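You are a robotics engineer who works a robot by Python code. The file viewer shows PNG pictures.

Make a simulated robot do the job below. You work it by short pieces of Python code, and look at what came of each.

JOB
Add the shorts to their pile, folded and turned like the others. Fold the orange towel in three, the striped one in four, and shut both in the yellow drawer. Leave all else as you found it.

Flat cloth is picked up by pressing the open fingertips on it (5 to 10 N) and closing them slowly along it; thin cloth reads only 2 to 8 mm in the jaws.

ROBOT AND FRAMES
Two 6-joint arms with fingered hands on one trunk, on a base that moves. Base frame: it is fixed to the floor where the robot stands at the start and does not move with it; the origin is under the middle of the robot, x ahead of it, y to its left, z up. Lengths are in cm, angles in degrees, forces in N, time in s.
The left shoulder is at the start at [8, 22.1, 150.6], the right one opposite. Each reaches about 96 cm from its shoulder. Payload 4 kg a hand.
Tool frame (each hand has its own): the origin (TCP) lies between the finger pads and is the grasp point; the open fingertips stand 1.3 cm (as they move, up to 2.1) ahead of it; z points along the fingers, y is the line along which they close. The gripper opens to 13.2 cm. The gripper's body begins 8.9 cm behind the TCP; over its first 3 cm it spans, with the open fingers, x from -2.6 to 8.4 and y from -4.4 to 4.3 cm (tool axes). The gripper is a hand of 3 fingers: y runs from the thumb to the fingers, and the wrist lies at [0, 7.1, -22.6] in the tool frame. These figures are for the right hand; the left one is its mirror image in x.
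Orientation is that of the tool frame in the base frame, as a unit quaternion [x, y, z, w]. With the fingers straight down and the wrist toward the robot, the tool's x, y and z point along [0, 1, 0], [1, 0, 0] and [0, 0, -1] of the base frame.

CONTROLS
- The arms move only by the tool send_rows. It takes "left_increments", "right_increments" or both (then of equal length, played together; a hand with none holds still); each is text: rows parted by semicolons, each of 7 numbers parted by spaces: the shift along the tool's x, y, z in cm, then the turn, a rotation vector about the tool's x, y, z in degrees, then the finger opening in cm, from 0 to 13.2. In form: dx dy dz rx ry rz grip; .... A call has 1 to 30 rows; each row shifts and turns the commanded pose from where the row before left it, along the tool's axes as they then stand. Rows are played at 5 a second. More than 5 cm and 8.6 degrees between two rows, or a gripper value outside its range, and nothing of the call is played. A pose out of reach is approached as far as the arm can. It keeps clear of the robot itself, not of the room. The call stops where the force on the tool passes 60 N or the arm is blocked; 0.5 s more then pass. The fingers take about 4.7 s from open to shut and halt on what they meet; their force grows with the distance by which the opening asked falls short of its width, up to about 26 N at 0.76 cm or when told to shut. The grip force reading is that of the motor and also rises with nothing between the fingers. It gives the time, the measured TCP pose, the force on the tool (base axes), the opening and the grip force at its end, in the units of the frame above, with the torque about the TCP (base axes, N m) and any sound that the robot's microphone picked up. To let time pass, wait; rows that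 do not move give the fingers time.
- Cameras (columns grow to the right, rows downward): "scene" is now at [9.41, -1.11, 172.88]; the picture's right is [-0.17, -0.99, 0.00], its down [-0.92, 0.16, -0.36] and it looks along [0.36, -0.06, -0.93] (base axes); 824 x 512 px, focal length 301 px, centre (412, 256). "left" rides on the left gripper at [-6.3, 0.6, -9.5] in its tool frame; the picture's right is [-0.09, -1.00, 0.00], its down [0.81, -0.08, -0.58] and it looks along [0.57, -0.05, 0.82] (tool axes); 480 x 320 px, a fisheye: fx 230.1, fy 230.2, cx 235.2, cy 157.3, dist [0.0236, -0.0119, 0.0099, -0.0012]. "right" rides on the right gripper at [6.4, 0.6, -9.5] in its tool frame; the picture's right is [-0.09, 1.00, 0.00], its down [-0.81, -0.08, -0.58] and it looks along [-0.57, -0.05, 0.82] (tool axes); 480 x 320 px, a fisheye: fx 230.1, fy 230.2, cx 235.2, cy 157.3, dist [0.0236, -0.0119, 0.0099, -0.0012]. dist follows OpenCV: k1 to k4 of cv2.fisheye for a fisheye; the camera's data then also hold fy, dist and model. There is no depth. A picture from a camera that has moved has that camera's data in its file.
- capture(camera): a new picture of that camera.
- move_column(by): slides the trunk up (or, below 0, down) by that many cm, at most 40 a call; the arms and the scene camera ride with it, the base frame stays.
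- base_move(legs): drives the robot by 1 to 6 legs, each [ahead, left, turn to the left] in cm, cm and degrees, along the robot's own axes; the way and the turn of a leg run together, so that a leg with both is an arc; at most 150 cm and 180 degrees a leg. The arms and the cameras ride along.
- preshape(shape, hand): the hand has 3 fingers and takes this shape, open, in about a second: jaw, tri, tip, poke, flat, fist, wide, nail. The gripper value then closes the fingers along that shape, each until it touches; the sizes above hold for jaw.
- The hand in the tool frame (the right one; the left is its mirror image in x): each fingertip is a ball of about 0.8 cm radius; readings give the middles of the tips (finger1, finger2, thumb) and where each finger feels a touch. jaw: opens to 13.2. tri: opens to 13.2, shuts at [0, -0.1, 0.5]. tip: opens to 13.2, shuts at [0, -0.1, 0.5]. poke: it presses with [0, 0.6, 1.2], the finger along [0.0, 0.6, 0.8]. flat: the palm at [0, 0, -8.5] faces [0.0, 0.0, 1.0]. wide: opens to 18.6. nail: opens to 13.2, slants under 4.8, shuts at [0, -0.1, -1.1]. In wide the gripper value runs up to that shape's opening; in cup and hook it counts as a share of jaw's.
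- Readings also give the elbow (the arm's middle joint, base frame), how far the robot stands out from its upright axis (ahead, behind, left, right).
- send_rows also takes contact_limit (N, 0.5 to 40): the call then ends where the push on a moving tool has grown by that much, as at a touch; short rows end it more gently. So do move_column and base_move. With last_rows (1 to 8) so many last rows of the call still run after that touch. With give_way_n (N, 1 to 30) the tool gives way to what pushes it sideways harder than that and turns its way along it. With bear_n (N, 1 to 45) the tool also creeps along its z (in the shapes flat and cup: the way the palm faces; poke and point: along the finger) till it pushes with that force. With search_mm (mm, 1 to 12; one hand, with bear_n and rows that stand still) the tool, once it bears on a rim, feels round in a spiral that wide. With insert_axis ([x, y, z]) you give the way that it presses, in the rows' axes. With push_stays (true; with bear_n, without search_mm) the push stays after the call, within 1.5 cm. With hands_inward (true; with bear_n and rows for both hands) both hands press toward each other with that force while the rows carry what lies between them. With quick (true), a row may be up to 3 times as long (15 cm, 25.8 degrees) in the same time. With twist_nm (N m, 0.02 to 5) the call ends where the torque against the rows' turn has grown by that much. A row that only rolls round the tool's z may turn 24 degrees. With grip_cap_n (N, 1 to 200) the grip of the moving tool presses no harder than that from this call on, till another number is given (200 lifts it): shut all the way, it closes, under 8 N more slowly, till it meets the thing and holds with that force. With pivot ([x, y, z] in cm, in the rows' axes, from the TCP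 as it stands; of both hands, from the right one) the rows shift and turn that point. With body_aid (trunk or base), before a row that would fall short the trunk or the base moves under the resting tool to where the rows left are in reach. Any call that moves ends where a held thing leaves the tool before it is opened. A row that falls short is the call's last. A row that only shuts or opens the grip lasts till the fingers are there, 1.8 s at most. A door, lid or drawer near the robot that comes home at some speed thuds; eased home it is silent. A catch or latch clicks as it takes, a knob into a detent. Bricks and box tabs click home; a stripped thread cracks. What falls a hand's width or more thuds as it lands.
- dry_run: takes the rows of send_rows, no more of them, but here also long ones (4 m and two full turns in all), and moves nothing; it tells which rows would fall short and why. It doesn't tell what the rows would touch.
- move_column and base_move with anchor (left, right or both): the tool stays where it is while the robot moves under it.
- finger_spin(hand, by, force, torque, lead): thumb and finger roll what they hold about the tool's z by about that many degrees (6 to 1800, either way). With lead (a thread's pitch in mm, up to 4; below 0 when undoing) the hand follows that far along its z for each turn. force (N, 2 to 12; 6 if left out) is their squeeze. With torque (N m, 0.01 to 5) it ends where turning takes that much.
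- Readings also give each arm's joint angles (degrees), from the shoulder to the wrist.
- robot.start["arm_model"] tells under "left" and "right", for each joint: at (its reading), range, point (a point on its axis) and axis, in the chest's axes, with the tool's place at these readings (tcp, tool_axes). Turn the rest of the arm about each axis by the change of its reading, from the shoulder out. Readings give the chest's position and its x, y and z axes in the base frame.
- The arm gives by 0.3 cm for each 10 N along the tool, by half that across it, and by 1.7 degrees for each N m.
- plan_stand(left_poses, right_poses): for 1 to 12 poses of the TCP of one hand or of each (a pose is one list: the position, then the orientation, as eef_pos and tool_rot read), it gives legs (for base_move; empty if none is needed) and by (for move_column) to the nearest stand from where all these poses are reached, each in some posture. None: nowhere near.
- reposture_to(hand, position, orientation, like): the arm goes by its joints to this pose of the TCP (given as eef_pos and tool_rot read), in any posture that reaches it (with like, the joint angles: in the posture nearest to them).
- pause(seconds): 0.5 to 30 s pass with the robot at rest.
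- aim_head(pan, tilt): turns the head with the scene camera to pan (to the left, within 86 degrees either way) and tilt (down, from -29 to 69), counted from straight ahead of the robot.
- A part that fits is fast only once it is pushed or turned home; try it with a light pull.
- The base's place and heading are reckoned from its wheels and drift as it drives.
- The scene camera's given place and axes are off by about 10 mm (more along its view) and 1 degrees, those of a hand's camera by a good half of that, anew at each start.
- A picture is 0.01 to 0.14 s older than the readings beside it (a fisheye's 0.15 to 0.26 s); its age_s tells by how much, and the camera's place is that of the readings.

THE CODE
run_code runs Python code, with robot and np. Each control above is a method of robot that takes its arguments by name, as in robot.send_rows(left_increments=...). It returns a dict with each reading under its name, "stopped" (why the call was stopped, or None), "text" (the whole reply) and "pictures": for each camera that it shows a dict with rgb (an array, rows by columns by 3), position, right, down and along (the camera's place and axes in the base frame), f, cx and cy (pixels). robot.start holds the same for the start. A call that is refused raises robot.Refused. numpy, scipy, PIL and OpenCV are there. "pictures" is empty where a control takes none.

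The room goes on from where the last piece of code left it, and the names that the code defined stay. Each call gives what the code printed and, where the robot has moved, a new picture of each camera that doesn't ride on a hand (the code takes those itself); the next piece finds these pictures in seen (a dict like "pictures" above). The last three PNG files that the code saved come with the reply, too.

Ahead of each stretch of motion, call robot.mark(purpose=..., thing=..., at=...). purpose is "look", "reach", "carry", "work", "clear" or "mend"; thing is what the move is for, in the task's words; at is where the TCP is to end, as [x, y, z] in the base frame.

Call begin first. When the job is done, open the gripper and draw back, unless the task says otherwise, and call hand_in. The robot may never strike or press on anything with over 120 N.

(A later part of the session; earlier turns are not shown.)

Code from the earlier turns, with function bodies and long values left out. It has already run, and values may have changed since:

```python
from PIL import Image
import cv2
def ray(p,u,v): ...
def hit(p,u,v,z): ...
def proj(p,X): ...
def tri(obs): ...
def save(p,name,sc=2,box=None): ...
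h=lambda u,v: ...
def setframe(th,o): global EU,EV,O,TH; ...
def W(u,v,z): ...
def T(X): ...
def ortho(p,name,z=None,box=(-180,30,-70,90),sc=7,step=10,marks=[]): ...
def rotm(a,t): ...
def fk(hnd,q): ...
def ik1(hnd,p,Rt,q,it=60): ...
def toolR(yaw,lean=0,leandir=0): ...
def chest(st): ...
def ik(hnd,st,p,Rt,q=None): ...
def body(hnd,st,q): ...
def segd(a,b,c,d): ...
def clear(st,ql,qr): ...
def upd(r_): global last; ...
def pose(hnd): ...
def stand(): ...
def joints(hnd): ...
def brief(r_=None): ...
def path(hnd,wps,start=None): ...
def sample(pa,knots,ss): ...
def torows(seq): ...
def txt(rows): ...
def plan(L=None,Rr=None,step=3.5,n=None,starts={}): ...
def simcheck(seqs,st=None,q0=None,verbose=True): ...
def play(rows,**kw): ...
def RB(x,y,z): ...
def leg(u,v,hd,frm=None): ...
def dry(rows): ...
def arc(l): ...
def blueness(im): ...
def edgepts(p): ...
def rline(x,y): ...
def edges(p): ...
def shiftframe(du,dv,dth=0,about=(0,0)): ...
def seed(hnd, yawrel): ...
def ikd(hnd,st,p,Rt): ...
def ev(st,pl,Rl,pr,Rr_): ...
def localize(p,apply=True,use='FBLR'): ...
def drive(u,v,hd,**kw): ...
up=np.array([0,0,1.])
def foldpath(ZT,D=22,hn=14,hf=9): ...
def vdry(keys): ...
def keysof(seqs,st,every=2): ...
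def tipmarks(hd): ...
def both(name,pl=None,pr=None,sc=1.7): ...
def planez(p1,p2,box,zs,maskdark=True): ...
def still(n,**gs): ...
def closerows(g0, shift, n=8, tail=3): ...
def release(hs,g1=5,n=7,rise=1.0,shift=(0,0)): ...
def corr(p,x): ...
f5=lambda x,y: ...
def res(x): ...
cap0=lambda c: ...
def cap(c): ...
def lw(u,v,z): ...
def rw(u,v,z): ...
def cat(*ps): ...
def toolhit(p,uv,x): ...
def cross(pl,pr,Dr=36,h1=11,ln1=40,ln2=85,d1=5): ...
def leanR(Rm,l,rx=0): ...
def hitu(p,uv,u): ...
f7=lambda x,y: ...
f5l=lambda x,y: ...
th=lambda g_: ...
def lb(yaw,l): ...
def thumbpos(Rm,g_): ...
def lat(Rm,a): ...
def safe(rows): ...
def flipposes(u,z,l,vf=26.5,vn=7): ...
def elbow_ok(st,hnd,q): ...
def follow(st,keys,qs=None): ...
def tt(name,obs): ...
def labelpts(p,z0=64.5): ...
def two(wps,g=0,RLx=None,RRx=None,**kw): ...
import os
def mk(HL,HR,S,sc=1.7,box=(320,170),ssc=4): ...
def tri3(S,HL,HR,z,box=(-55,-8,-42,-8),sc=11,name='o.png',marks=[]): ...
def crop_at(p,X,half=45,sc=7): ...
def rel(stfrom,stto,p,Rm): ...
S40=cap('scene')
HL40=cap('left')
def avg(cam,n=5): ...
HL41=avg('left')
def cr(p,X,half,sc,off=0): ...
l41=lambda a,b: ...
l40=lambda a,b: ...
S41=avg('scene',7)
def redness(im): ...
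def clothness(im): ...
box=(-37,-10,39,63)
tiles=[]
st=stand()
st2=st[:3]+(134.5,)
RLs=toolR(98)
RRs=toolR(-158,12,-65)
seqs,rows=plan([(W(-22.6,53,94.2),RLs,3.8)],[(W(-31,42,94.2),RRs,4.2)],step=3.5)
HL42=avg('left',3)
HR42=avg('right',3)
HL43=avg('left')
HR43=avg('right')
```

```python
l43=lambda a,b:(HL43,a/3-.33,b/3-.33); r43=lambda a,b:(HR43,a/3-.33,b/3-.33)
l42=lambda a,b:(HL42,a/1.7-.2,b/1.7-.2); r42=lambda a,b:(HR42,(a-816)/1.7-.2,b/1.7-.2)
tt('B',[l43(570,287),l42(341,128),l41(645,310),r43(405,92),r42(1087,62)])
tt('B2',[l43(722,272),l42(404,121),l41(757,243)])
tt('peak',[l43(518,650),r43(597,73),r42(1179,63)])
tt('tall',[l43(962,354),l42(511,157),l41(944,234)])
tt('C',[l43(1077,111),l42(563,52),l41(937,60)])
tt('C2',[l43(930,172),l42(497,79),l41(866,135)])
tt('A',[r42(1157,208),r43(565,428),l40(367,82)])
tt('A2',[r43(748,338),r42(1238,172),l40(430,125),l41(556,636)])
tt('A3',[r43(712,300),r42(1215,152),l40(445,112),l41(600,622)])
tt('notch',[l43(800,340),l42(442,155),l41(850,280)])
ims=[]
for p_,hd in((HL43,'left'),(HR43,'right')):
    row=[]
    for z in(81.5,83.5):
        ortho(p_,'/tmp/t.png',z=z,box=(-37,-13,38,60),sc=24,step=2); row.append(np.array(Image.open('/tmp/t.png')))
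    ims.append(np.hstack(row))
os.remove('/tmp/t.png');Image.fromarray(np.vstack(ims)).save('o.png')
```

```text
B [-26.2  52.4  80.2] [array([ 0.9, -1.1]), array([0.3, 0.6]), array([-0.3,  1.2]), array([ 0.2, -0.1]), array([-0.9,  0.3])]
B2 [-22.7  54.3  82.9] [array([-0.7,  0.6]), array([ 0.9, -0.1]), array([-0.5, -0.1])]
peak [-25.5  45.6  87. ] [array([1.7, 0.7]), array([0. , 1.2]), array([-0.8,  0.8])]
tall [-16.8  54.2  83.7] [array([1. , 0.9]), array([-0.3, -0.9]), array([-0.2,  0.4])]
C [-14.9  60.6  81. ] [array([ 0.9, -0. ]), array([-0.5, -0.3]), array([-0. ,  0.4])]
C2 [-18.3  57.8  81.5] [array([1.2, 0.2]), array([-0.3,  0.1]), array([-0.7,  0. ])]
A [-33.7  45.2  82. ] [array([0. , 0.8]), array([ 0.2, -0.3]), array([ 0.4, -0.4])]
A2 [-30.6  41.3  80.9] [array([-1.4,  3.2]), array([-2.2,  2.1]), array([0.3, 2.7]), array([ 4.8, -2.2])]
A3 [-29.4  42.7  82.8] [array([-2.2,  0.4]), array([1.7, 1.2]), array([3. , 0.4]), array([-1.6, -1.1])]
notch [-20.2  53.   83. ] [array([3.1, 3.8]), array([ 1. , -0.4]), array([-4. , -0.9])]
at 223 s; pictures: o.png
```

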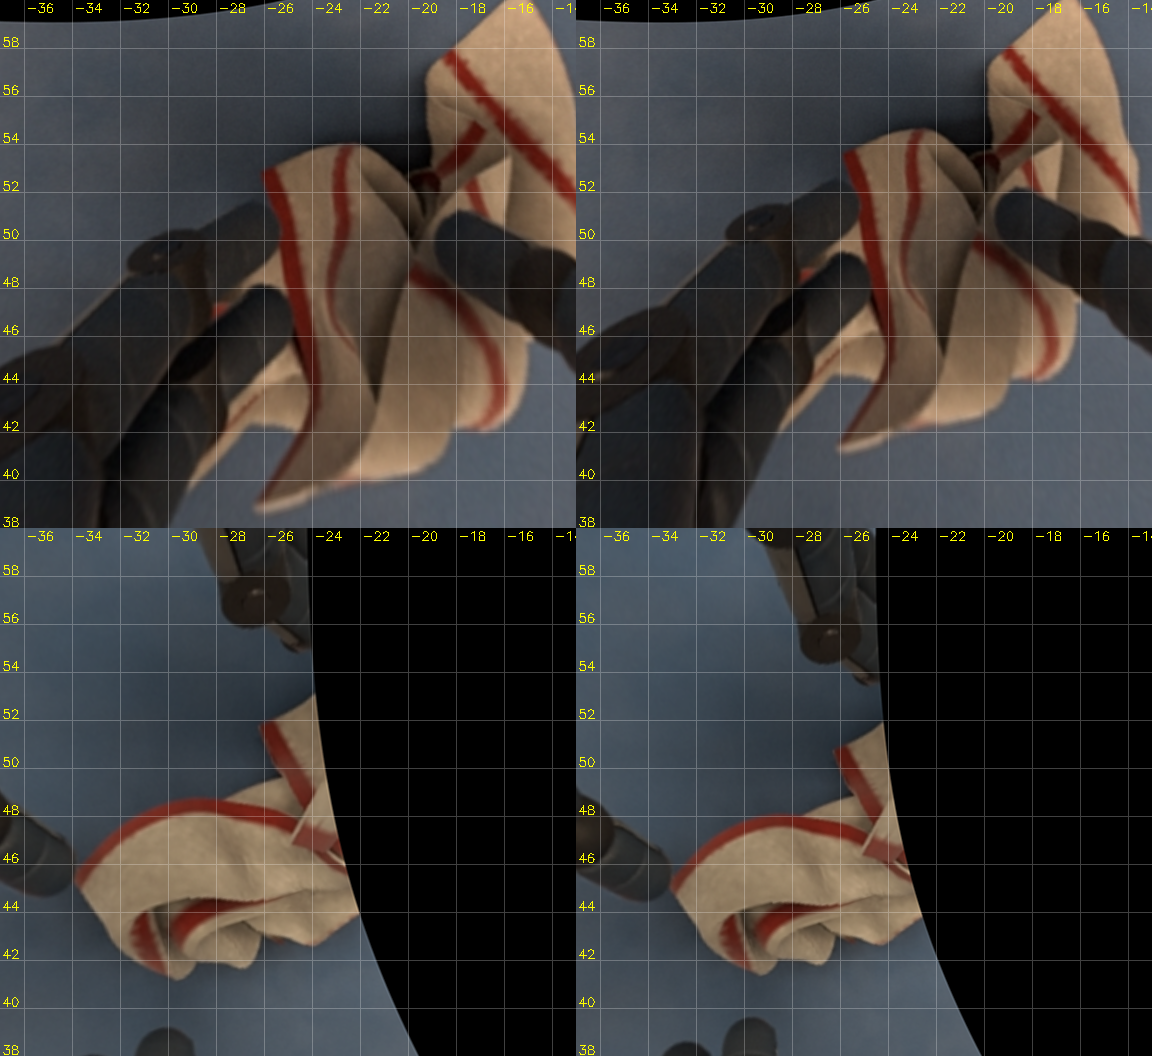

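```python
st=stand()
PB=W(-22.55,52.85,82.1);RB=toolR(100)
for yaw in (-45,-55,-65,-80):
  for l in (28,34):
    Rm=lb(yaw,l); th=W(-31.9,45,81.05); p=th-Rm@np.array([0,-2.55,0.4])
    print(yaw,l,np.round(T(p),1),ev(st,PB+W(-0.5,1.5,2.5)-W(0,0,0),RB,p,Rm), ikd('right',st,p,Rm)[0].round())
```

```text
-45 28 [-30.4  46.5  82.6] [  0.    0.   -4.4 111.   44.3  29.7 -56.6 -91.9] [-34.  52.  30.   7. -92.  33.]
-45 34 [-30.6  46.3  82.8] [  0.    0.   -4.  110.5  44.3  43.4 -56.6 -92.9] [-35.  45.  43.   3. -93.  34.]
-55 28 [-30.2  46.2  82.6] [  0.    0.   -4.7 111.   44.3  27.3 -56.6 -89.4] [-34.  53.  27.   8. -89.  43.]
-55 34 [-30.4  46.1  82.8] [  0.    0.   -4.7 111.   44.3  40.4 -56.6 -90.9] [-36.  46.  40.   4. -91.  45.]
-65 28 [-30.   45.9  82.6] [  0.    0.   -5.1 111.   44.3  23.9 -56.6 -86.2] [-34.  55.  24.  10. -86.  52.]
-65 34 [-30.2  45.8  82.8] [  0.    0.   -5.4 111.   44.3  36.1 -56.6 -88. ] [-36.  48.  36.   5. -88.  55.]
-80 28 [-29.9  45.4  82.6] [  0.    0.1  -5.6 111.   44.3  12.1 -56.6 -77.4] [-35.  61.  12.  12. -77.  66.]
-80 34 [-30.   45.3  82.8] [  0.    0.   -6.3 111.   44.3  26.1 -56.6 -81.7] [-37.  53.  26.   6. -82.  70.]
at 223 s; pictures: none, as the robot has not moved
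```

```python
for yaw,l in ((-50,34),(-65,34),(-90,30),(-120,28)):
  Rm=lb(yaw,l); th=W(-31.9,45,81.05); p=th-Rm@np.array([0,-2.55,0.4])
  for yl,ll,ld in ((60,0,0),(45,0,0),(45,12,-45),(30,15,-45),(60,20,-150),(45,20,-135)):
    for dp in ((-1.5,2,4),(-3,4,5)):
        print(yaw,'|',yl,ll,dp,ev(st,PB+W(*dp)-W(0,0,0),toolR(yl,ll,ld),p,Rm))
```

```text
-50 | 60 0 (-1.5, 2, 4) [  0.    0.    0.9 110.9  20.1  42.  -72.1 -92. ]
-50 | 60 0 (-3, 4, 5) [  0.    0.    3.  110.9  20.   42.  -74.1 -92. ]
-50 | 45 0 (-1.5, 2, 4) [  1.6   0.    0.5 110.9  31.6  42.  -86.  -92. ]
-50 | 45 0 (-3, 4, 5) [  1.6   0.    2.5 110.9  31.3  42.  -87.9 -92. ]
-50 | 45 12 (-1.5, 2, 4) [  0.    0.   -0.9 110.9  43.3  42.  -81.  -92. ]
-50 | 45 12 (-3, 4, 5) [  0.    0.    1.2 110.9  43.3  42.  -83.1 -92. ]
-50 | 30 15 (-1.5, 2, 4) [  0.    0.   -0.9 110.9  40.2  42.  -86.9 -92. ]
-50 | 30 15 (-3, 4, 5) [  0.    0.    1.2 110.9  40.3  42.  -89.  -92. ]
-50 | 60 20 (-1.5, 2, 4) [  3.2   0.    1.7 110.9  28.   42.  -83.2 -92. ]
-50 | 60 20 (-3, 4, 5) [  3.4   0.    2.9 110.9  28.   42.  -85.3 -92. ]
-50 | 45 20 (-1.5, 2, 4) [  3.3   0.    1.6 110.9  28.   42.  -90.  -92. ]
-50 | 45 20 (-3, 4, 5) [  3.5   0.    2.8 110.9  28.   42.  -92.2 -92. ]
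-65 | 60 0 (-1.5, 2, 4) [  0.    0.    0.  112.5  20.1  36.1 -72.1 -88. ]
-65 | 60 0 (-3, 4, 5) [  0.    0.    2.  112.5  20.   36.1 -74.1 -88. ]
-65 | 45 0 (-1.5, 2, 4) [  1.6   0.   -0.5 112.5  31.6  36.1 -86.  -88. ]
-65 | 45 0 (-3, 4, 5) [  1.6   0.    1.5 112.5  31.3  36.1 -87.9 -88. ]
-65 | 45 12 (-1.5, 2, 4) [  0.    0.   -2.  111.7  43.3  36.1 -81.  -88. ]
-65 | 45 12 (-3, 4, 5) [  0.    0.    0.1 112.2  43.3  36.1 -83.1 -88. ]
-65 | 30 15 (-1.5, 2, 4) [  0.    0.   -1.9 112.5  40.2  36.1 -86.9 -88. ]
-65 | 30 15 (-3, 4, 5) [  0.    0.    0.2 112.5  40.3  36.1 -89.  -88. ]
-65 | 60 20 (-1.5, 2, 4) [  3.2   0.    1.8 112.5  28.   36.1 -83.2 -88. ]
-65 | 60 20 (-3, 4, 5) [  3.4   0.    3.  112.5  28.   36.1 -85.3 -88. ]
-65 | 45 20 (-1.5, 2, 4) [  3.3   0.    1.7 112.5  28.   36.1 -90.  -88. ]
-65 | 45 20 (-3, 4, 5) [  3.5   0.    2.9 112.5  28.   36.1 -92.2 -88. ]
-90 | 60 0 (-1.5, 2, 4) [  0.    0.3  -0.9 118.6  20.1   8.9 -72.1 -73. ]
-90 | 60 0 (-3, 4, 5) [  0.    0.3   1.2 119.2  20.    8.9 -74.1 -73. ]
-90 | 45 0 (-1.5, 2, 4) [  1.6   0.3  -1.2 115.7  31.6   8.9 -86.  -73. ]
-90 | 45 0 (-3, 4, 5) [  1.6   0.3   0.8 116.3  31.3   8.9 -87.9 -73. ]
-90 | 45 12 (-1.5, 2, 4) [  0.    0.3  -2.7 111.7  43.3   8.9 -81.  -73. ]
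-90 | 45 12 (-3, 4, 5) [  0.    0.3  -0.4 112.2  43.3   8.9 -83.1 -73. ]
-90 | 30 15 (-1.5, 2, 4) [  0.    0.3  -2.6 112.7  40.2   8.9 -86.9 -73. ]
-90 | 30 15 (-3, 4, 5) [  0.    0.3  -0.4 113.2  40.3   8.9 -89.  -73. ]
-90 | 60 20 (-1.5, 2, 4) [  3.2   0.3   1.5 115.4  28.    8.9 -83.2 -73. ]
-90 | 60 20 (-3, 4, 5) [  3.4   0.3   1.3 115.9  28.    8.9 -85.3 -73. ]
-90 | 45 20 (-1.5, 2, 4) [  3.3   0.3   1.2 115.2  28.    8.9 -90.  -73. ]
-90 | 45 20 (-3, 4, 5) [  3.5   0.3   1.  115.7  28.    8.9 -92.2 -73. ]
-120 | 60 0 (-1.5, 2, 4) [  0.    4.4  -0.7 115.4  20.1  28.  -72.1 -77.5]
-120 | 60 0 (-3, 4, 5) [  0.    4.4   1.4 115.4  20.   28.  -74.1 -77.5]
-120 | 45 0 (-1.5, 2, 4) [  1.6   4.4  -1.  115.4  31.6  28.  -86.  -77.5]
-120 | 45 0 (-3, 4, 5) [  1.6   4.4   1.1 115.4  31.3  28.  -87.9 -77.5]
-120 | 45 12 (-1.5, 2, 4) [  0.    4.4  -2.1 111.7  43.3  28.  -81.  -77.5]
-120 | 45 12 (-3, 4, 5) [  0.    4.4   0.1 112.2  43.3  28.  -83.1 -77.5]
-120 | 30 15 (-1.5, 2, 4) [  0.    4.4  -2.1 112.7  40.2  28.  -86.9 -77.5]
-120 | 30 15 (-3, 4, 5) [  0.    4.4   0.1 113.2  40.3  28.  -89.  -77.5]
-120 | 60 20 (-1.5, 2, 4) [  3.2   4.4  -0.  115.4  28.   28.  -83.2 -77.5]
-120 | 60 20 (-3, 4, 5) [  3.4   4.4   0.7 115.4  28.   28.  -85.3 -77.5]
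-120 | 45 20 (-1.5, 2, 4) [  3.3   4.4  -0.4 115.2  28.   28.  -90.  -77.5]
-120 | 45 20 (-3, 4, 5) [  3.5   4.4   0.5 115.4  28.   28.  -92.2 -77.5]
at 223 s; pictures: none, as the robot has not moved
```

```python
YA=-58;RA=lb(YA,33);GA=3.6
dA=np.array([-np.sin(np.radians(YA)),np.cos(np.radians(YA))])  # (u,v)
thA=np.array([-31.8,45.3])
def tcpA(back,z,g=GA): 
    q=thA-back*dA; return W(q[0],q[1],z)-thumbpos(RA,g)
for pl_,Rl_ in ((W(-26,57,91),toolR(80)),(W(-27,58,92),toolR(80)),(W(-25,57,93),toolR(75)),(W(-27,57,93),toolR(70))):
    print(T(pl_),ev(st,pl_,Rl_,tcpA(0,81.05),RA),ev(st,pl_,Rl_,tcpA(5,82.5),RA))
PLa,RLa=W(-27,58,92),toolR(78)
seqs,rows=plan([(W(-25.5,56.5,91.5),toolR(85),3.8),(PLa,RLa,3.8)],[(W(-34,38.5,89),toolR(-110,22,-60),3.8),(tcpA(5.5,83),RA,GA)],step=3.5)
w=simcheck(seqs); dry(rows); print([np.round(T(s[0]),1) for s in seqs['right']])
```

```text
[-26.  57.  91.] [  0.    0.    1.5 112.6  49.3  35.2 -75.7 -89. ] [  0.    0.   -0.4 108.   49.3  55.2 -75.7 -99.1]
[-27.  58.  92.] [  0.    0.    2.8 112.7  50.5  35.2 -77.6 -89. ] [  0.    0.    0.7 108.   50.5  55.2 -77.6 -99.1]
[-25.  57.  93.] [  0.    0.    2.7 112.8  46.2  35.2 -78.5 -89. ] [  0.    0.    0.6 108.   46.2  55.2 -78.5 -99.1]
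[-27.  57.  93.] [  0.    0.    3.3 112.8  50.2  35.2 -83.8 -89. ] [  0.    0.    1.1 108.   50.2  55.2 -83.8 -99.1]
sim: n 17 err 0.0 clear 0.4 elbowz 102.6 jump 6 {'left': array([  3.,  49.,  50.,  34., -78., 120.]), 'right': array([ -39.,   39.,   57.,    6., -101.,   52.])}
dry: every row is in reach
[array([-31. ,  42. ,  88.3]), array([-31.3,  41.7,  88.4]), array([-31.8,  41. ,  88.6]), array([-32.4,  40.3,  88.8]), array([-32.9,  39.7,  88.9]), array([-33.3,  39.2,  88.9]), array([-33.7,  38.8,  89. ]), array([-33.9,  38.6,  89. ]), array([-34. ,  38.5,  89. ]), array([-34. ,  38.6,  88.9]), array([-34.1,  38.8,  88.7]), array([-34.3,  39.1,  88.4]), array([-34.4,  39.7,  87.9]), array([-34.6,  40.3,  87.3]), array([-34.7,  41.2,  86.6]), array([-34.8,  42.1,  85.8]), array([-34.8,  43. ,  85.1]), array([-34.8,  43.5,  84.8])]
at 223 s; pictures: scene
```

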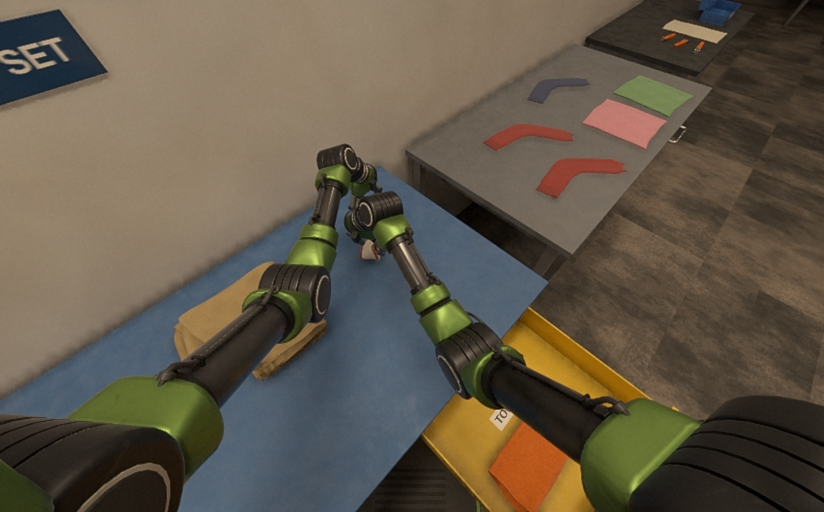

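```python
PLa,RLa=W(-28,58.8,93.3),toolR(76)
seqs,rows=plan([(W(-26,57,92),toolR(84),3.8),(PLa,RLa,3.8)],[(W(-34.5,39,88),toolR(-108,22,-60),3.8),(tcpA(4.8,81.4),RA,GA)],step=3.5)
w=simcheck(seqs); safe(rows)
robot.mark(purpose='reach',thing='striped towel',at=list(map(float,tcpA(0,81.05))))
r=play(rows); brief()
HL44=avg('left',4);HR44=avg('right',4); save(HL44,'l.png',3);save(HR44,'r.png',3)
print(np.round(tipmarks('right'),1))
```

```text
sim: n 17 err 0.0 clear 1.7 elbowz 102.8 jump 6 {'left': array([  5.,  50.,  51.,  35., -82., 118.]), 'right': array([-39.,  40.,  53.,   6., -97.,  51.])}
t 227.5 stopped None stand [-68.  -10.  -45.7 134.5]
  left [-28.   58.8  93.2] F [-0.3 -0.1 -0.8] grip 3.91 0.1 tips [[-1.22, 2.68, 0.49], [1.19, 2.64, 0.52], [0.06, -2.77, 0.39]] q [  5.  50.  52.  35. -82. 118.]
  right [-34.1  43.9  83.2] F [ 0.3 -2.3 -0.7] grip 3.52 0.0 tips [[1.15, 2.64, 0.63], [-1.19, 2.68, 0.57], [0.04, -2.84, 0.53]] q [-39.  40.  53.   5. -97.  52.]
  > left joints allow a turn about the tool's z of: [30.0, -40.0]
  > right joints allow a turn about the tool's z of: [110.0, -50.0]
[[-32.6  46.2  84.1]
 [-31.3  44.2  84.2]
 [-35.9  42.8  81.2]]
at 228 s; pictures: scene, l.png, r.png
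```

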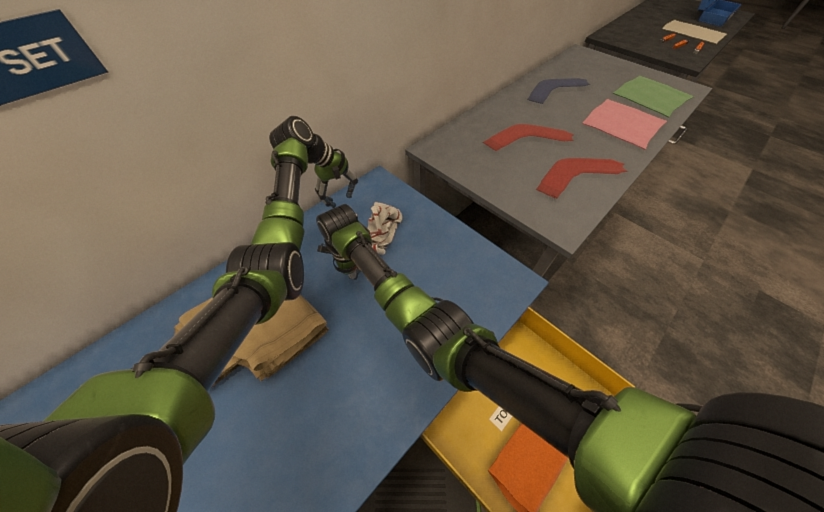

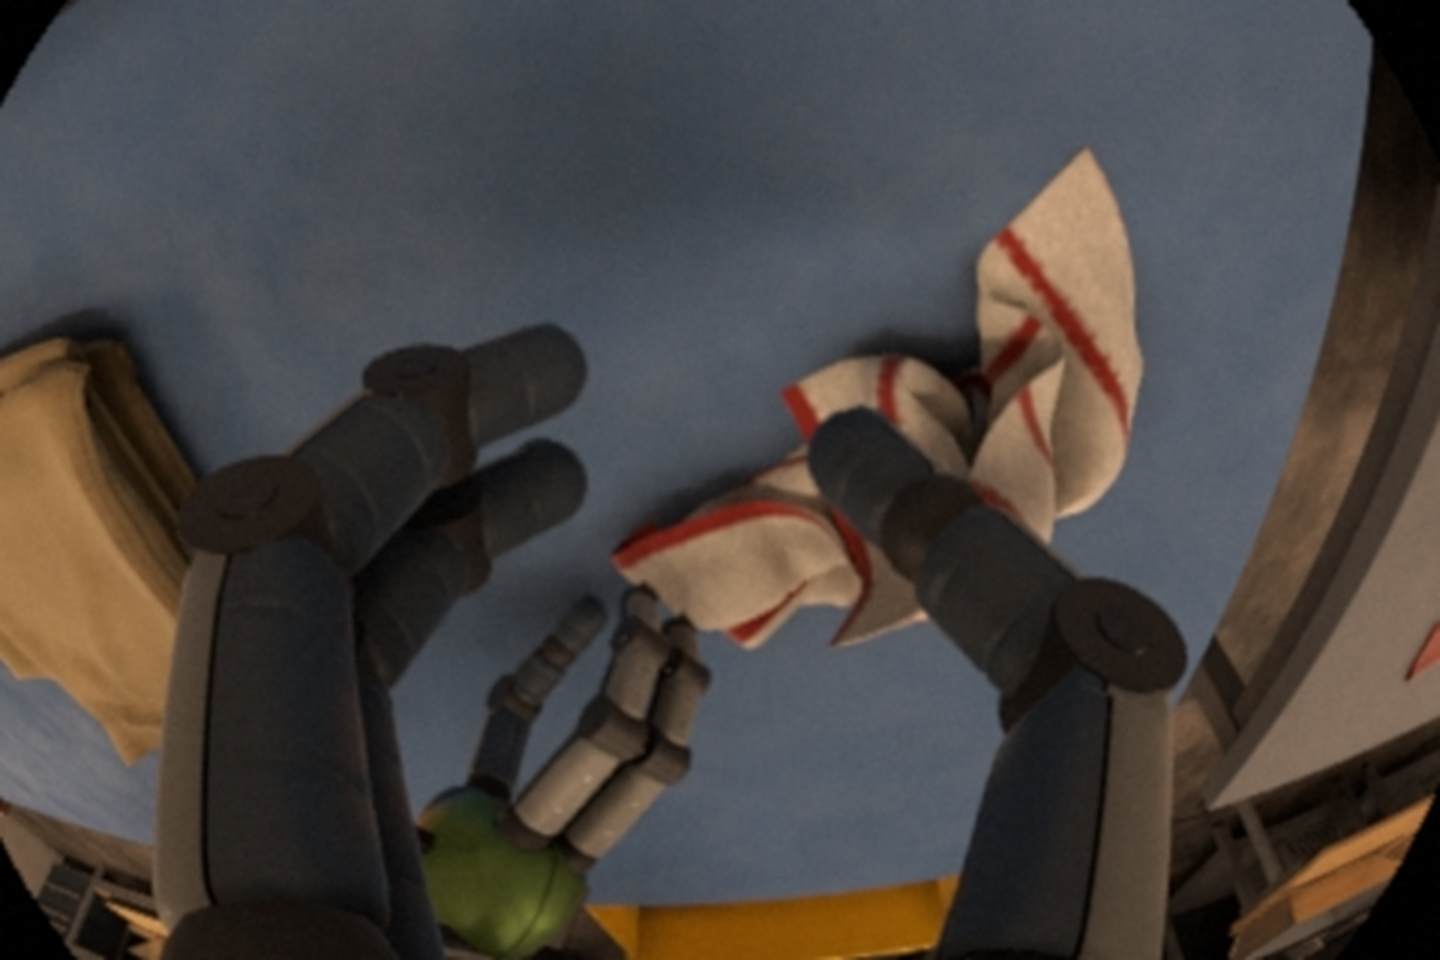

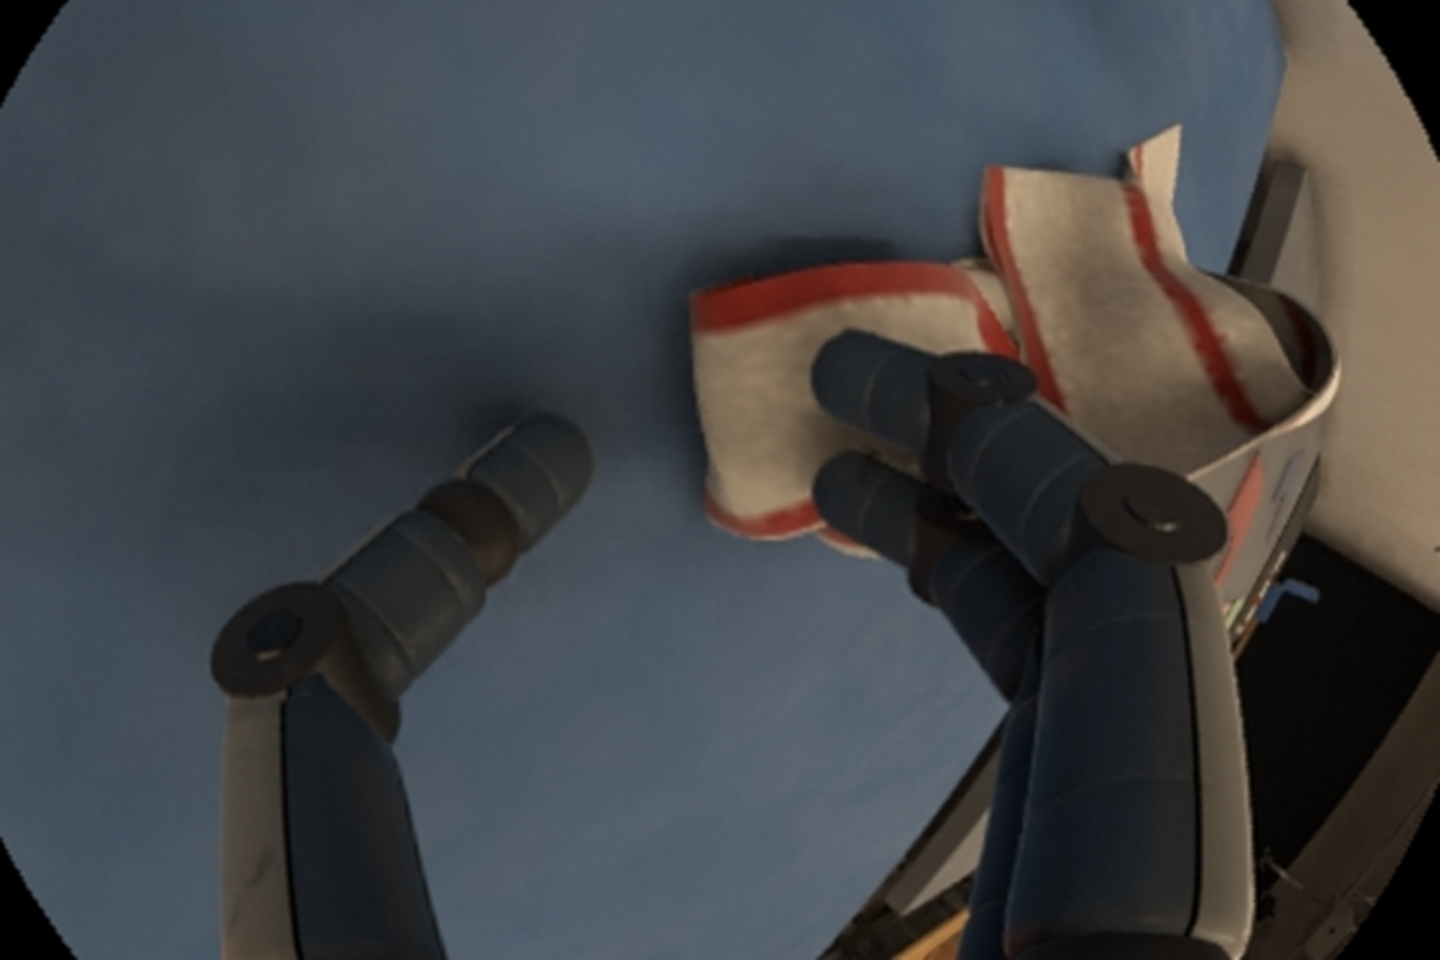

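```python
print(np.round(T(hit(HL44,645/3,525/3,80.6)),1))
robot.mark(purpose='work',thing='striped towel',at=list(map(float,tcpA(-0.2,81.8,0.5))))
seqs,rows=plan(None,[(tcpA(2.8,81.15),RA,GA),(tcpA(1.25,81.15),RA,GA),(tcpA(0.5,81.5),RA,GA),(tcpA(-0.1,81.85),RA,GA)],step=0.9)
r=play(safe(rows)); brief(); print(np.round(tipmarks('right'),1))
HL45=avg('left',3);HR45=avg('right',3); save(HL45,'l.png',3);save(HR45,'r.png',3)
```

```text
[-32.4  47.4  80.6]
t 230.1 stopped None stand [-68.   -9.9 -45.7 134.5]
  left [-28.   58.9  93.2] F [-0.1 -0.2 -0.5] grip 3.91 0.0 tips [[-1.22, 2.68, 0.49], [1.19, 2.64, 0.52], [0.06, -2.77, 0.39]] q [  5.  49.  52.  35. -82. 118.]
  right [-30.1  46.3  83.7] F [ 1.1 -2.1 -0.7] grip 3.52 0.1 tips [[1.15, 2.64, 0.63], [-1.19, 2.68, 0.57], [0.06, -2.76, 0.53]] q [-36.  48.  40.   5. -92.  48.]
  > right joints allow a turn about the tool's z of: [120.0, -20.0]
[[-28.5  48.7  84.6]
 [-27.2  46.7  84.7]
 [-31.8  45.3  81.7]]
at 230 s; pictures: scene, l.png, r.png
```

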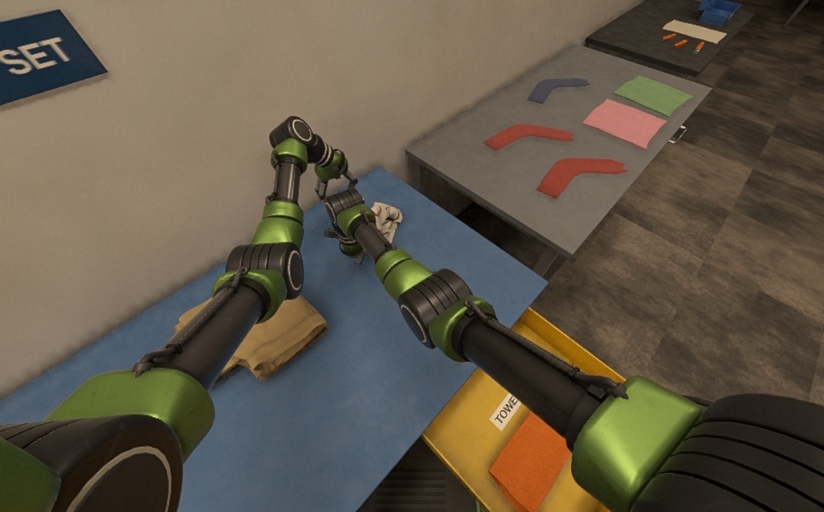

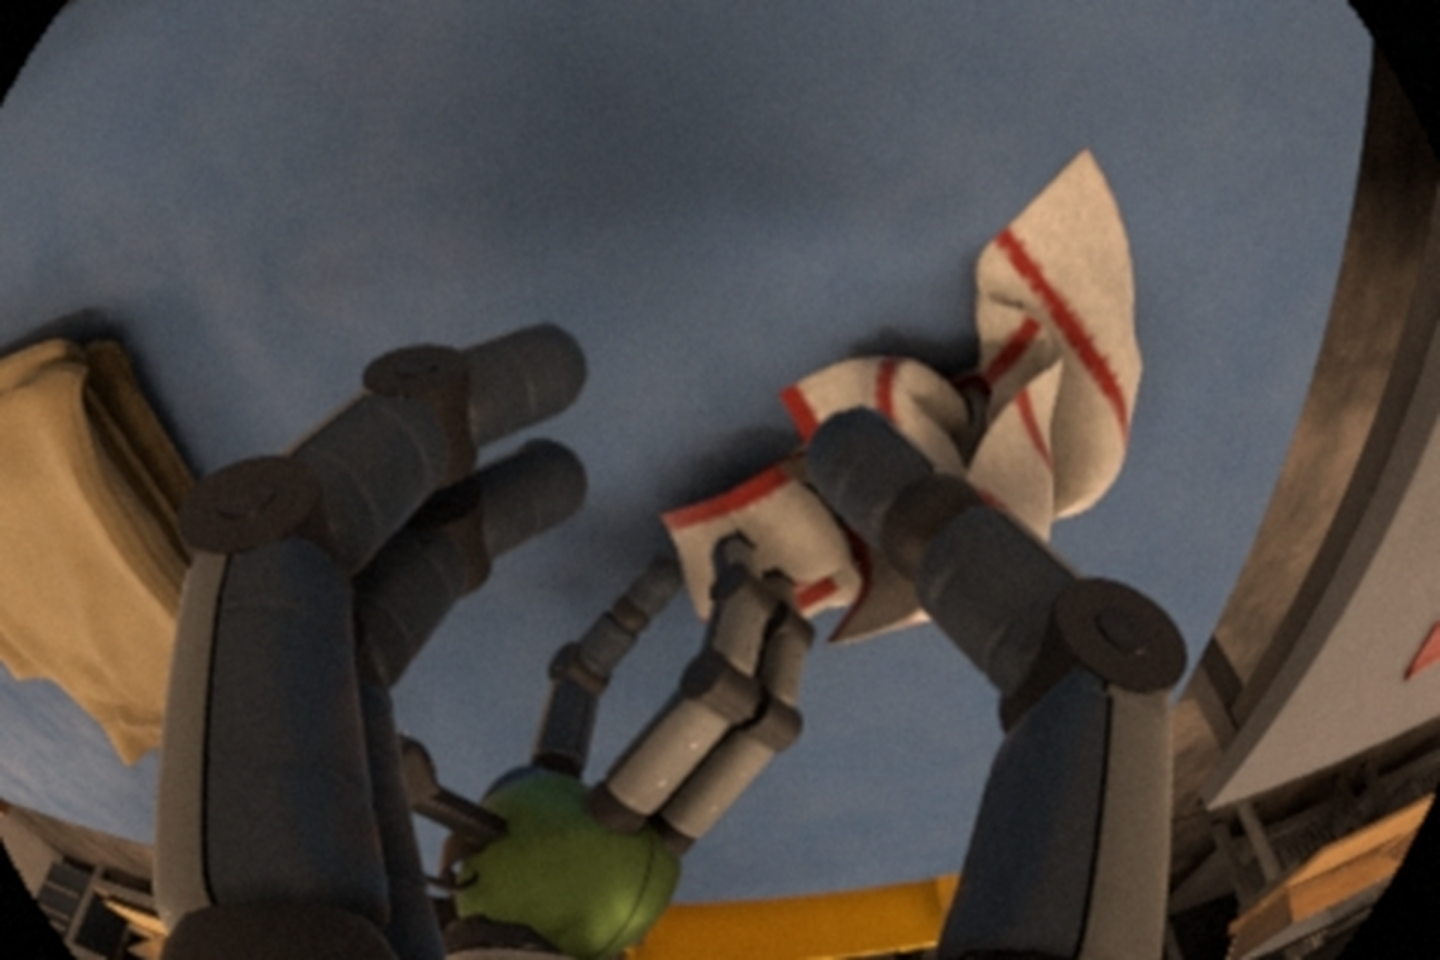

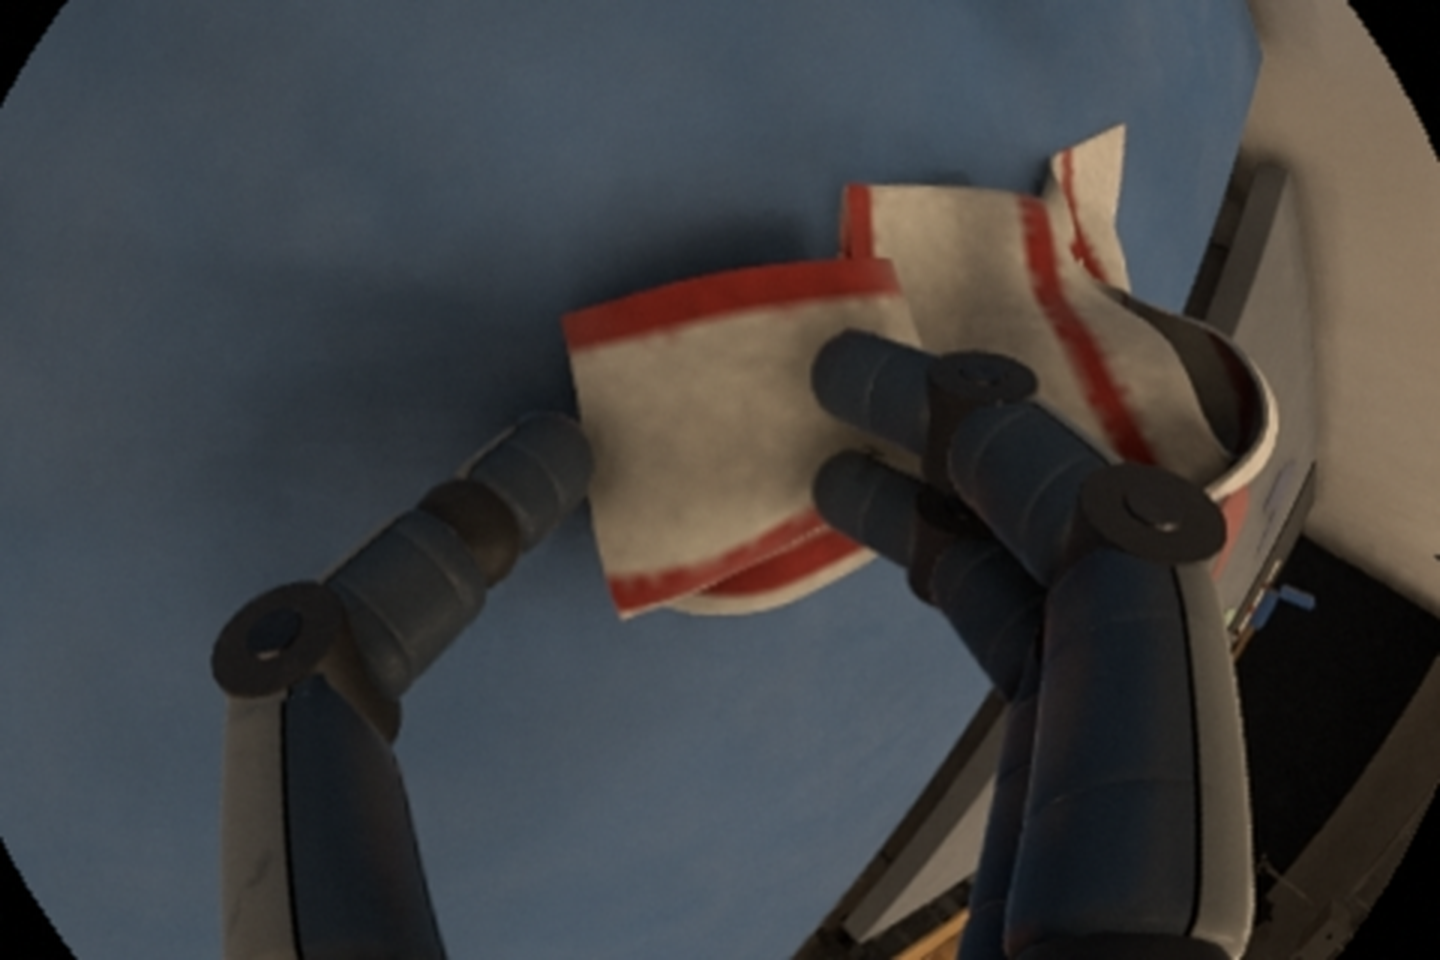

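```python
l45=lambda a,b:(HL45,a/3-.33,b/3-.33); r45=lambda a,b:(HR45,a/3-.33,b/3-.33)
tt('A',[l45(663,517),r45(562,317)])
tt('redbend',[l45(785,472),r45(888,259)])
tt('B',[l45(780,393),r45(846,185)])
p,Rm=pose('right'); print('A in tool',Rm.T@(tri([l45(663,517),r45(562,317)])[0]-p), 'bend',Rm.T@(tri([l45(785,472),r45(888,259)])[0]-p))
```

```text
A [-31.7  47.4  80.2] [array([0.3, 0.3]), array([-0.5, -0.9])]
redbend [-26.5  50.7  82.6] [array([-0.1, -0.1]), array([0.1, 0.3])]
B [-26.2  52.3  80.1] [array([1.2, 1.2]), array([-1.1, -2.5])]
A in tool [ 1.8 -2.6  2.5] bend [1.9 3.9 3.8]
at 230 s; pictures: none, as the robot has not moved
```

```python
XA=tri([l45(663,517),r45(562,317)])[0]
def raysph(ob,C,rad):
    p_,x,y=ob; d=ray(p_,x,y); d=d/np.linalg.norm(d); o=np.array(p_['position']); b=d@(C-o); c=b*b-((C-o)@(C-o)-rad*rad)
    return [o+d*(b+s*np.sqrt(max(c,0))) for s in(-1,1)]
for rad in(4.8,5.2):
  for X_ in raysph(r45(620,617),XA,rad): print(rad,np.round(T(X_),1),np.round(Rm.T@(X_-p),1),np.round(proj(HL45,X_)*3))
save(HL45,'l.png',9,(190,135,310,225)); save(HR45,'r.png',6,(140,70,340,220))
```

```text
4.8 [-30.7  43.3  84. ] [-2.2 -1.7 -1.5] [699. 648.]
4.8 [-30.7  43.3  84. ] [-2.2 -1.7 -1.5] [699. 648.]
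5.2 [-30.7  43.3  84. ] [-2.2 -1.7 -1.5] [699. 648.]
5.2 [-30.7  43.3  84. ] [-2.2 -1.7 -1.5] [699. 648.]
at 230 s; pictures: l.png, r.png
```

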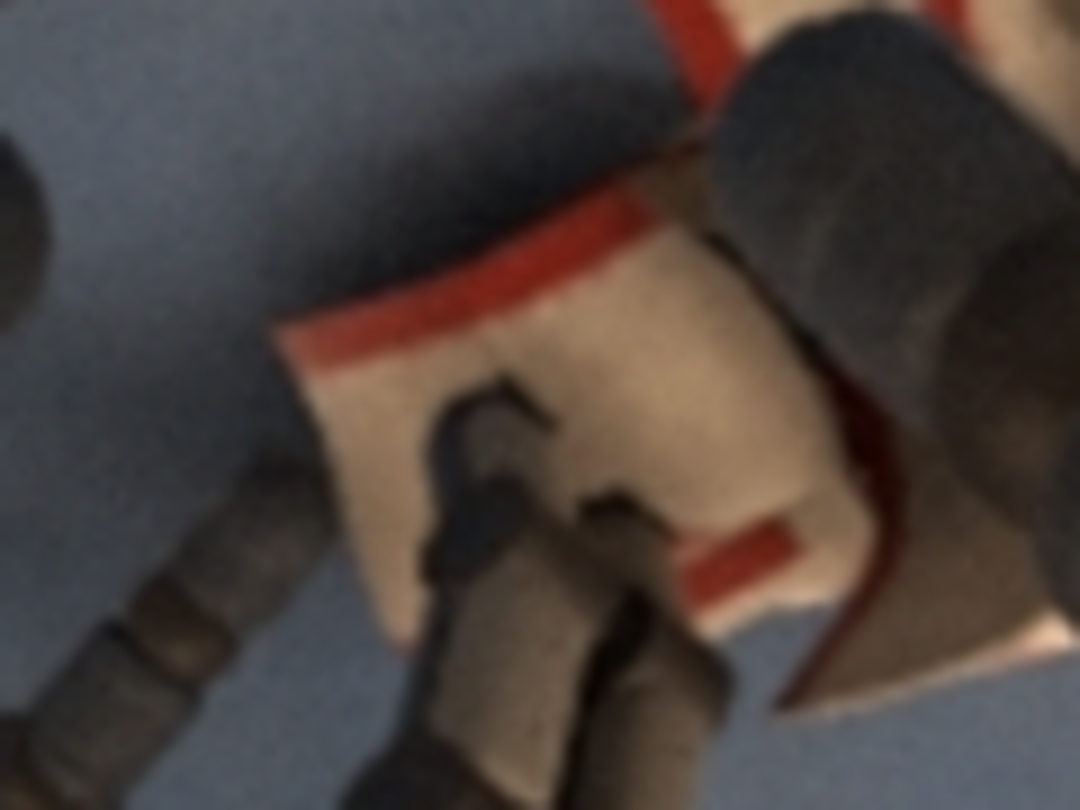

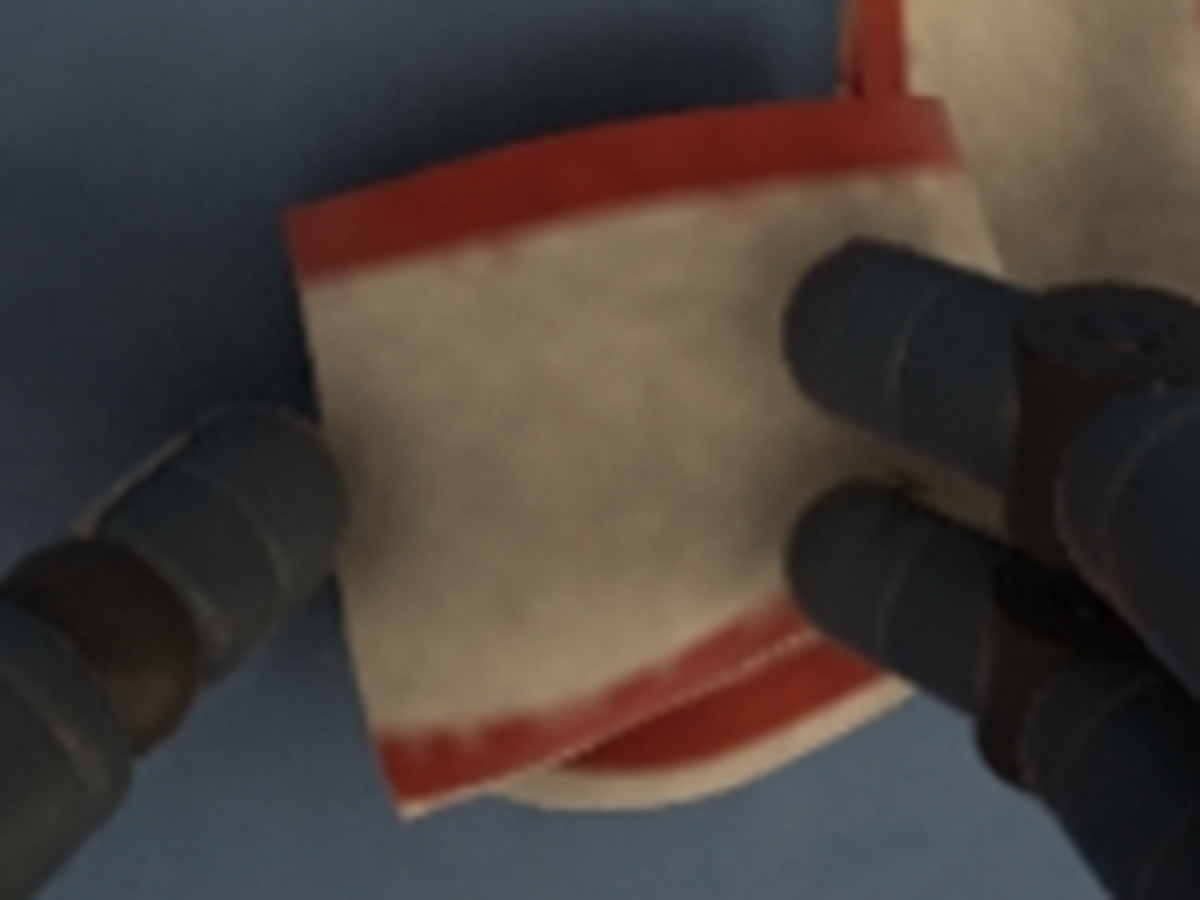

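```python
tt('A2',[(HL45,234.4,207),r45(620,617)])
tt('B2',[l45(888,357),r45(1035,200)])
PB=W(-22.55,52.85,82.1);RB=toolR(100)
p,Rm=pose('right')
seqs,rows=plan([(W(-26,56.5,91),toolR(84),3.7),(W(-22.9,53.2,87),toolR(97),3.7),(PB+up*2.5,RB,3.7),(PB,RB,3.7)],
               [(p+(W(-3,-3.5,0.6)-W(0,0,0)),Rm,4.2),(W(-37,34,87),Rm,5),(W(-38.5,31,88),Rm,5.5),(W(-39,30,88.3),Rm,5.5)],step=2.2)
w=simcheck(seqs); safe(rows)
robot.mark(purpose='mend',thing='striped towel',at=list(map(float,PB)))
r=play(rows); brief()
HL46=avg('left',3);HR46=avg('right',3); save(HL46,'l.png',3);save(HR46,'r.png',3)
```

```text
A2 [-30.4  43.3  83.1] [array([1.3, 3.7]), array([-2.7, -8.7])]
B2 [-22.5  54.3  82.5] [array([2.5, 3.1]), array([-1.9, -4.8])]
sim: n 11 err 3.3 clear -1.9 elbowz 99.8 jump 8 {'left': array([ -4.,  45.,  42.,  24., -53., 142.]), 'right': array([ -42.,   17.,   99.,    7., -114.,   58.])}
Traceback (most recent call last):
  File "code127", line 7, in <module>
    w=simcheck(seqs); safe(rows)
                      ~~~~^^^^^^
  File "code85", line 7, in safe
    if not d_.startswith('every'): raise RuntimeError(d_[:600])
                                   ^^^^^^^^^^^^^^^^^^^^^^^^^^^^
RuntimeError: left hand would fall short: row 5 (row 5: the arm would meet the other arm; short by 0.9 cm and 2.0 degrees; the last pose is in reach with the trunk moved by -15.0 cm; with body_aid the robot looks for a place from which the rows are in reach)
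right hand would fall short: row 8, 9, 10 (row 8: joint 5 at its end (1 is at the shoulder); short by 0.7 cm and 0.0 degrees; the last pose is in reach with the trunk moved by 5.0 cm; with body_aid the robot looks for a place from which the rows are in reach)
left fingertips at the last pose, as now bent (base frame): [[118.2, 43.2, 81.7], [116.8, 41.2,
at 230 s; pictures: scene
```

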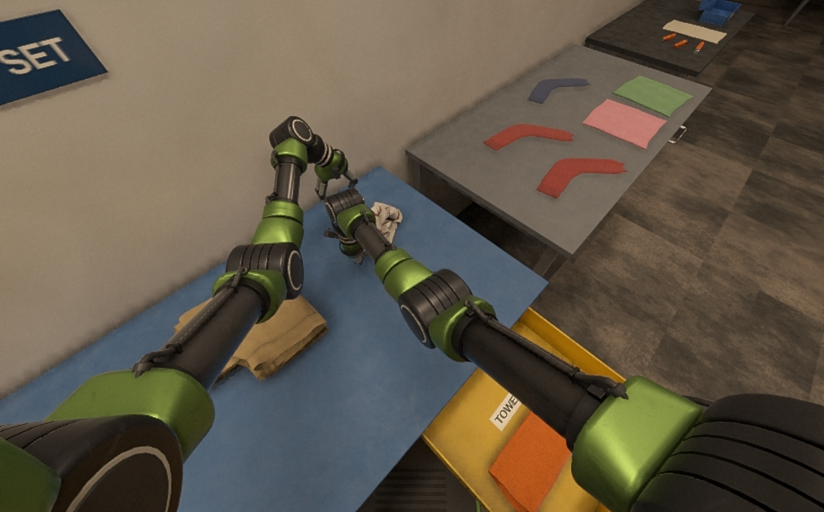

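```python
p,Rm=pose('right'); Rw=lb(-45,46)
seqs,rows=plan([(W(-27.5,58.3,92.8),toolR(78),3.7),(W(-25,55.5,90),toolR(88),3.7),(W(-22.8,53.1,86),toolR(98),3.7),(PB,RB,3.7)],
               [(p+(W(-3,-4,0.8)-W(0,0,0)),Rm,4.2),(W(-33.5,33.5,87),lb(-52,39),5),(W(-33,29,88),lb(-47,44),5.5),(W(-33,27.5,88.3),Rw,5.5)],step=2.2)
w=simcheck(seqs); safe(rows)
robot.mark(purpose='mend',thing='striped towel',at=list(map(float,PB)))
r=play(rows); brief()
HL46=avg('left',3);HR46=avg('right',3); save(HL46,'l.png',3);save(HR46,'r.png',3)
```

```text
sim: n 12 err 0.0 clear 2.6 elbowz 97.7 jump 9 {'left': array([ -4.,  45.,  42.,  24., -53., 142.]), 'right': array([ -37.,    6.,  109.,   -4., -111.,   35.])}
t 233.8 stopped None stand [-68.  -10.1 -45.7 134.5]
  left [-22.5  52.8  82.1] F [ 0.   0.1 -0.1] grip 3.56 0.1 tips [[-1.21, 2.7, 0.59], [1.27, 2.65, 0.61], [0.06, -2.77, 0.39]] q [ -4.  44.  43.  24. -54. 142.]
  right [-32.9  27.5  88.3] F [ 1.  -1.8 -1.2] grip 5.38 0.1 tips [[1.26, 3.5, 0.48], [-1.24, 3.5, 0.65], [-0.08, -3.71, 0.53]] q [ -37.    6.  110.   -4. -111.   35.]
  > left joints allow a turn about the tool's z of: [30.0, -20.0]
  > right joints allow a turn about the tool's z of: [130.0, -10.0]
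at 234 s; pictures: scene, l.png, r.png
```

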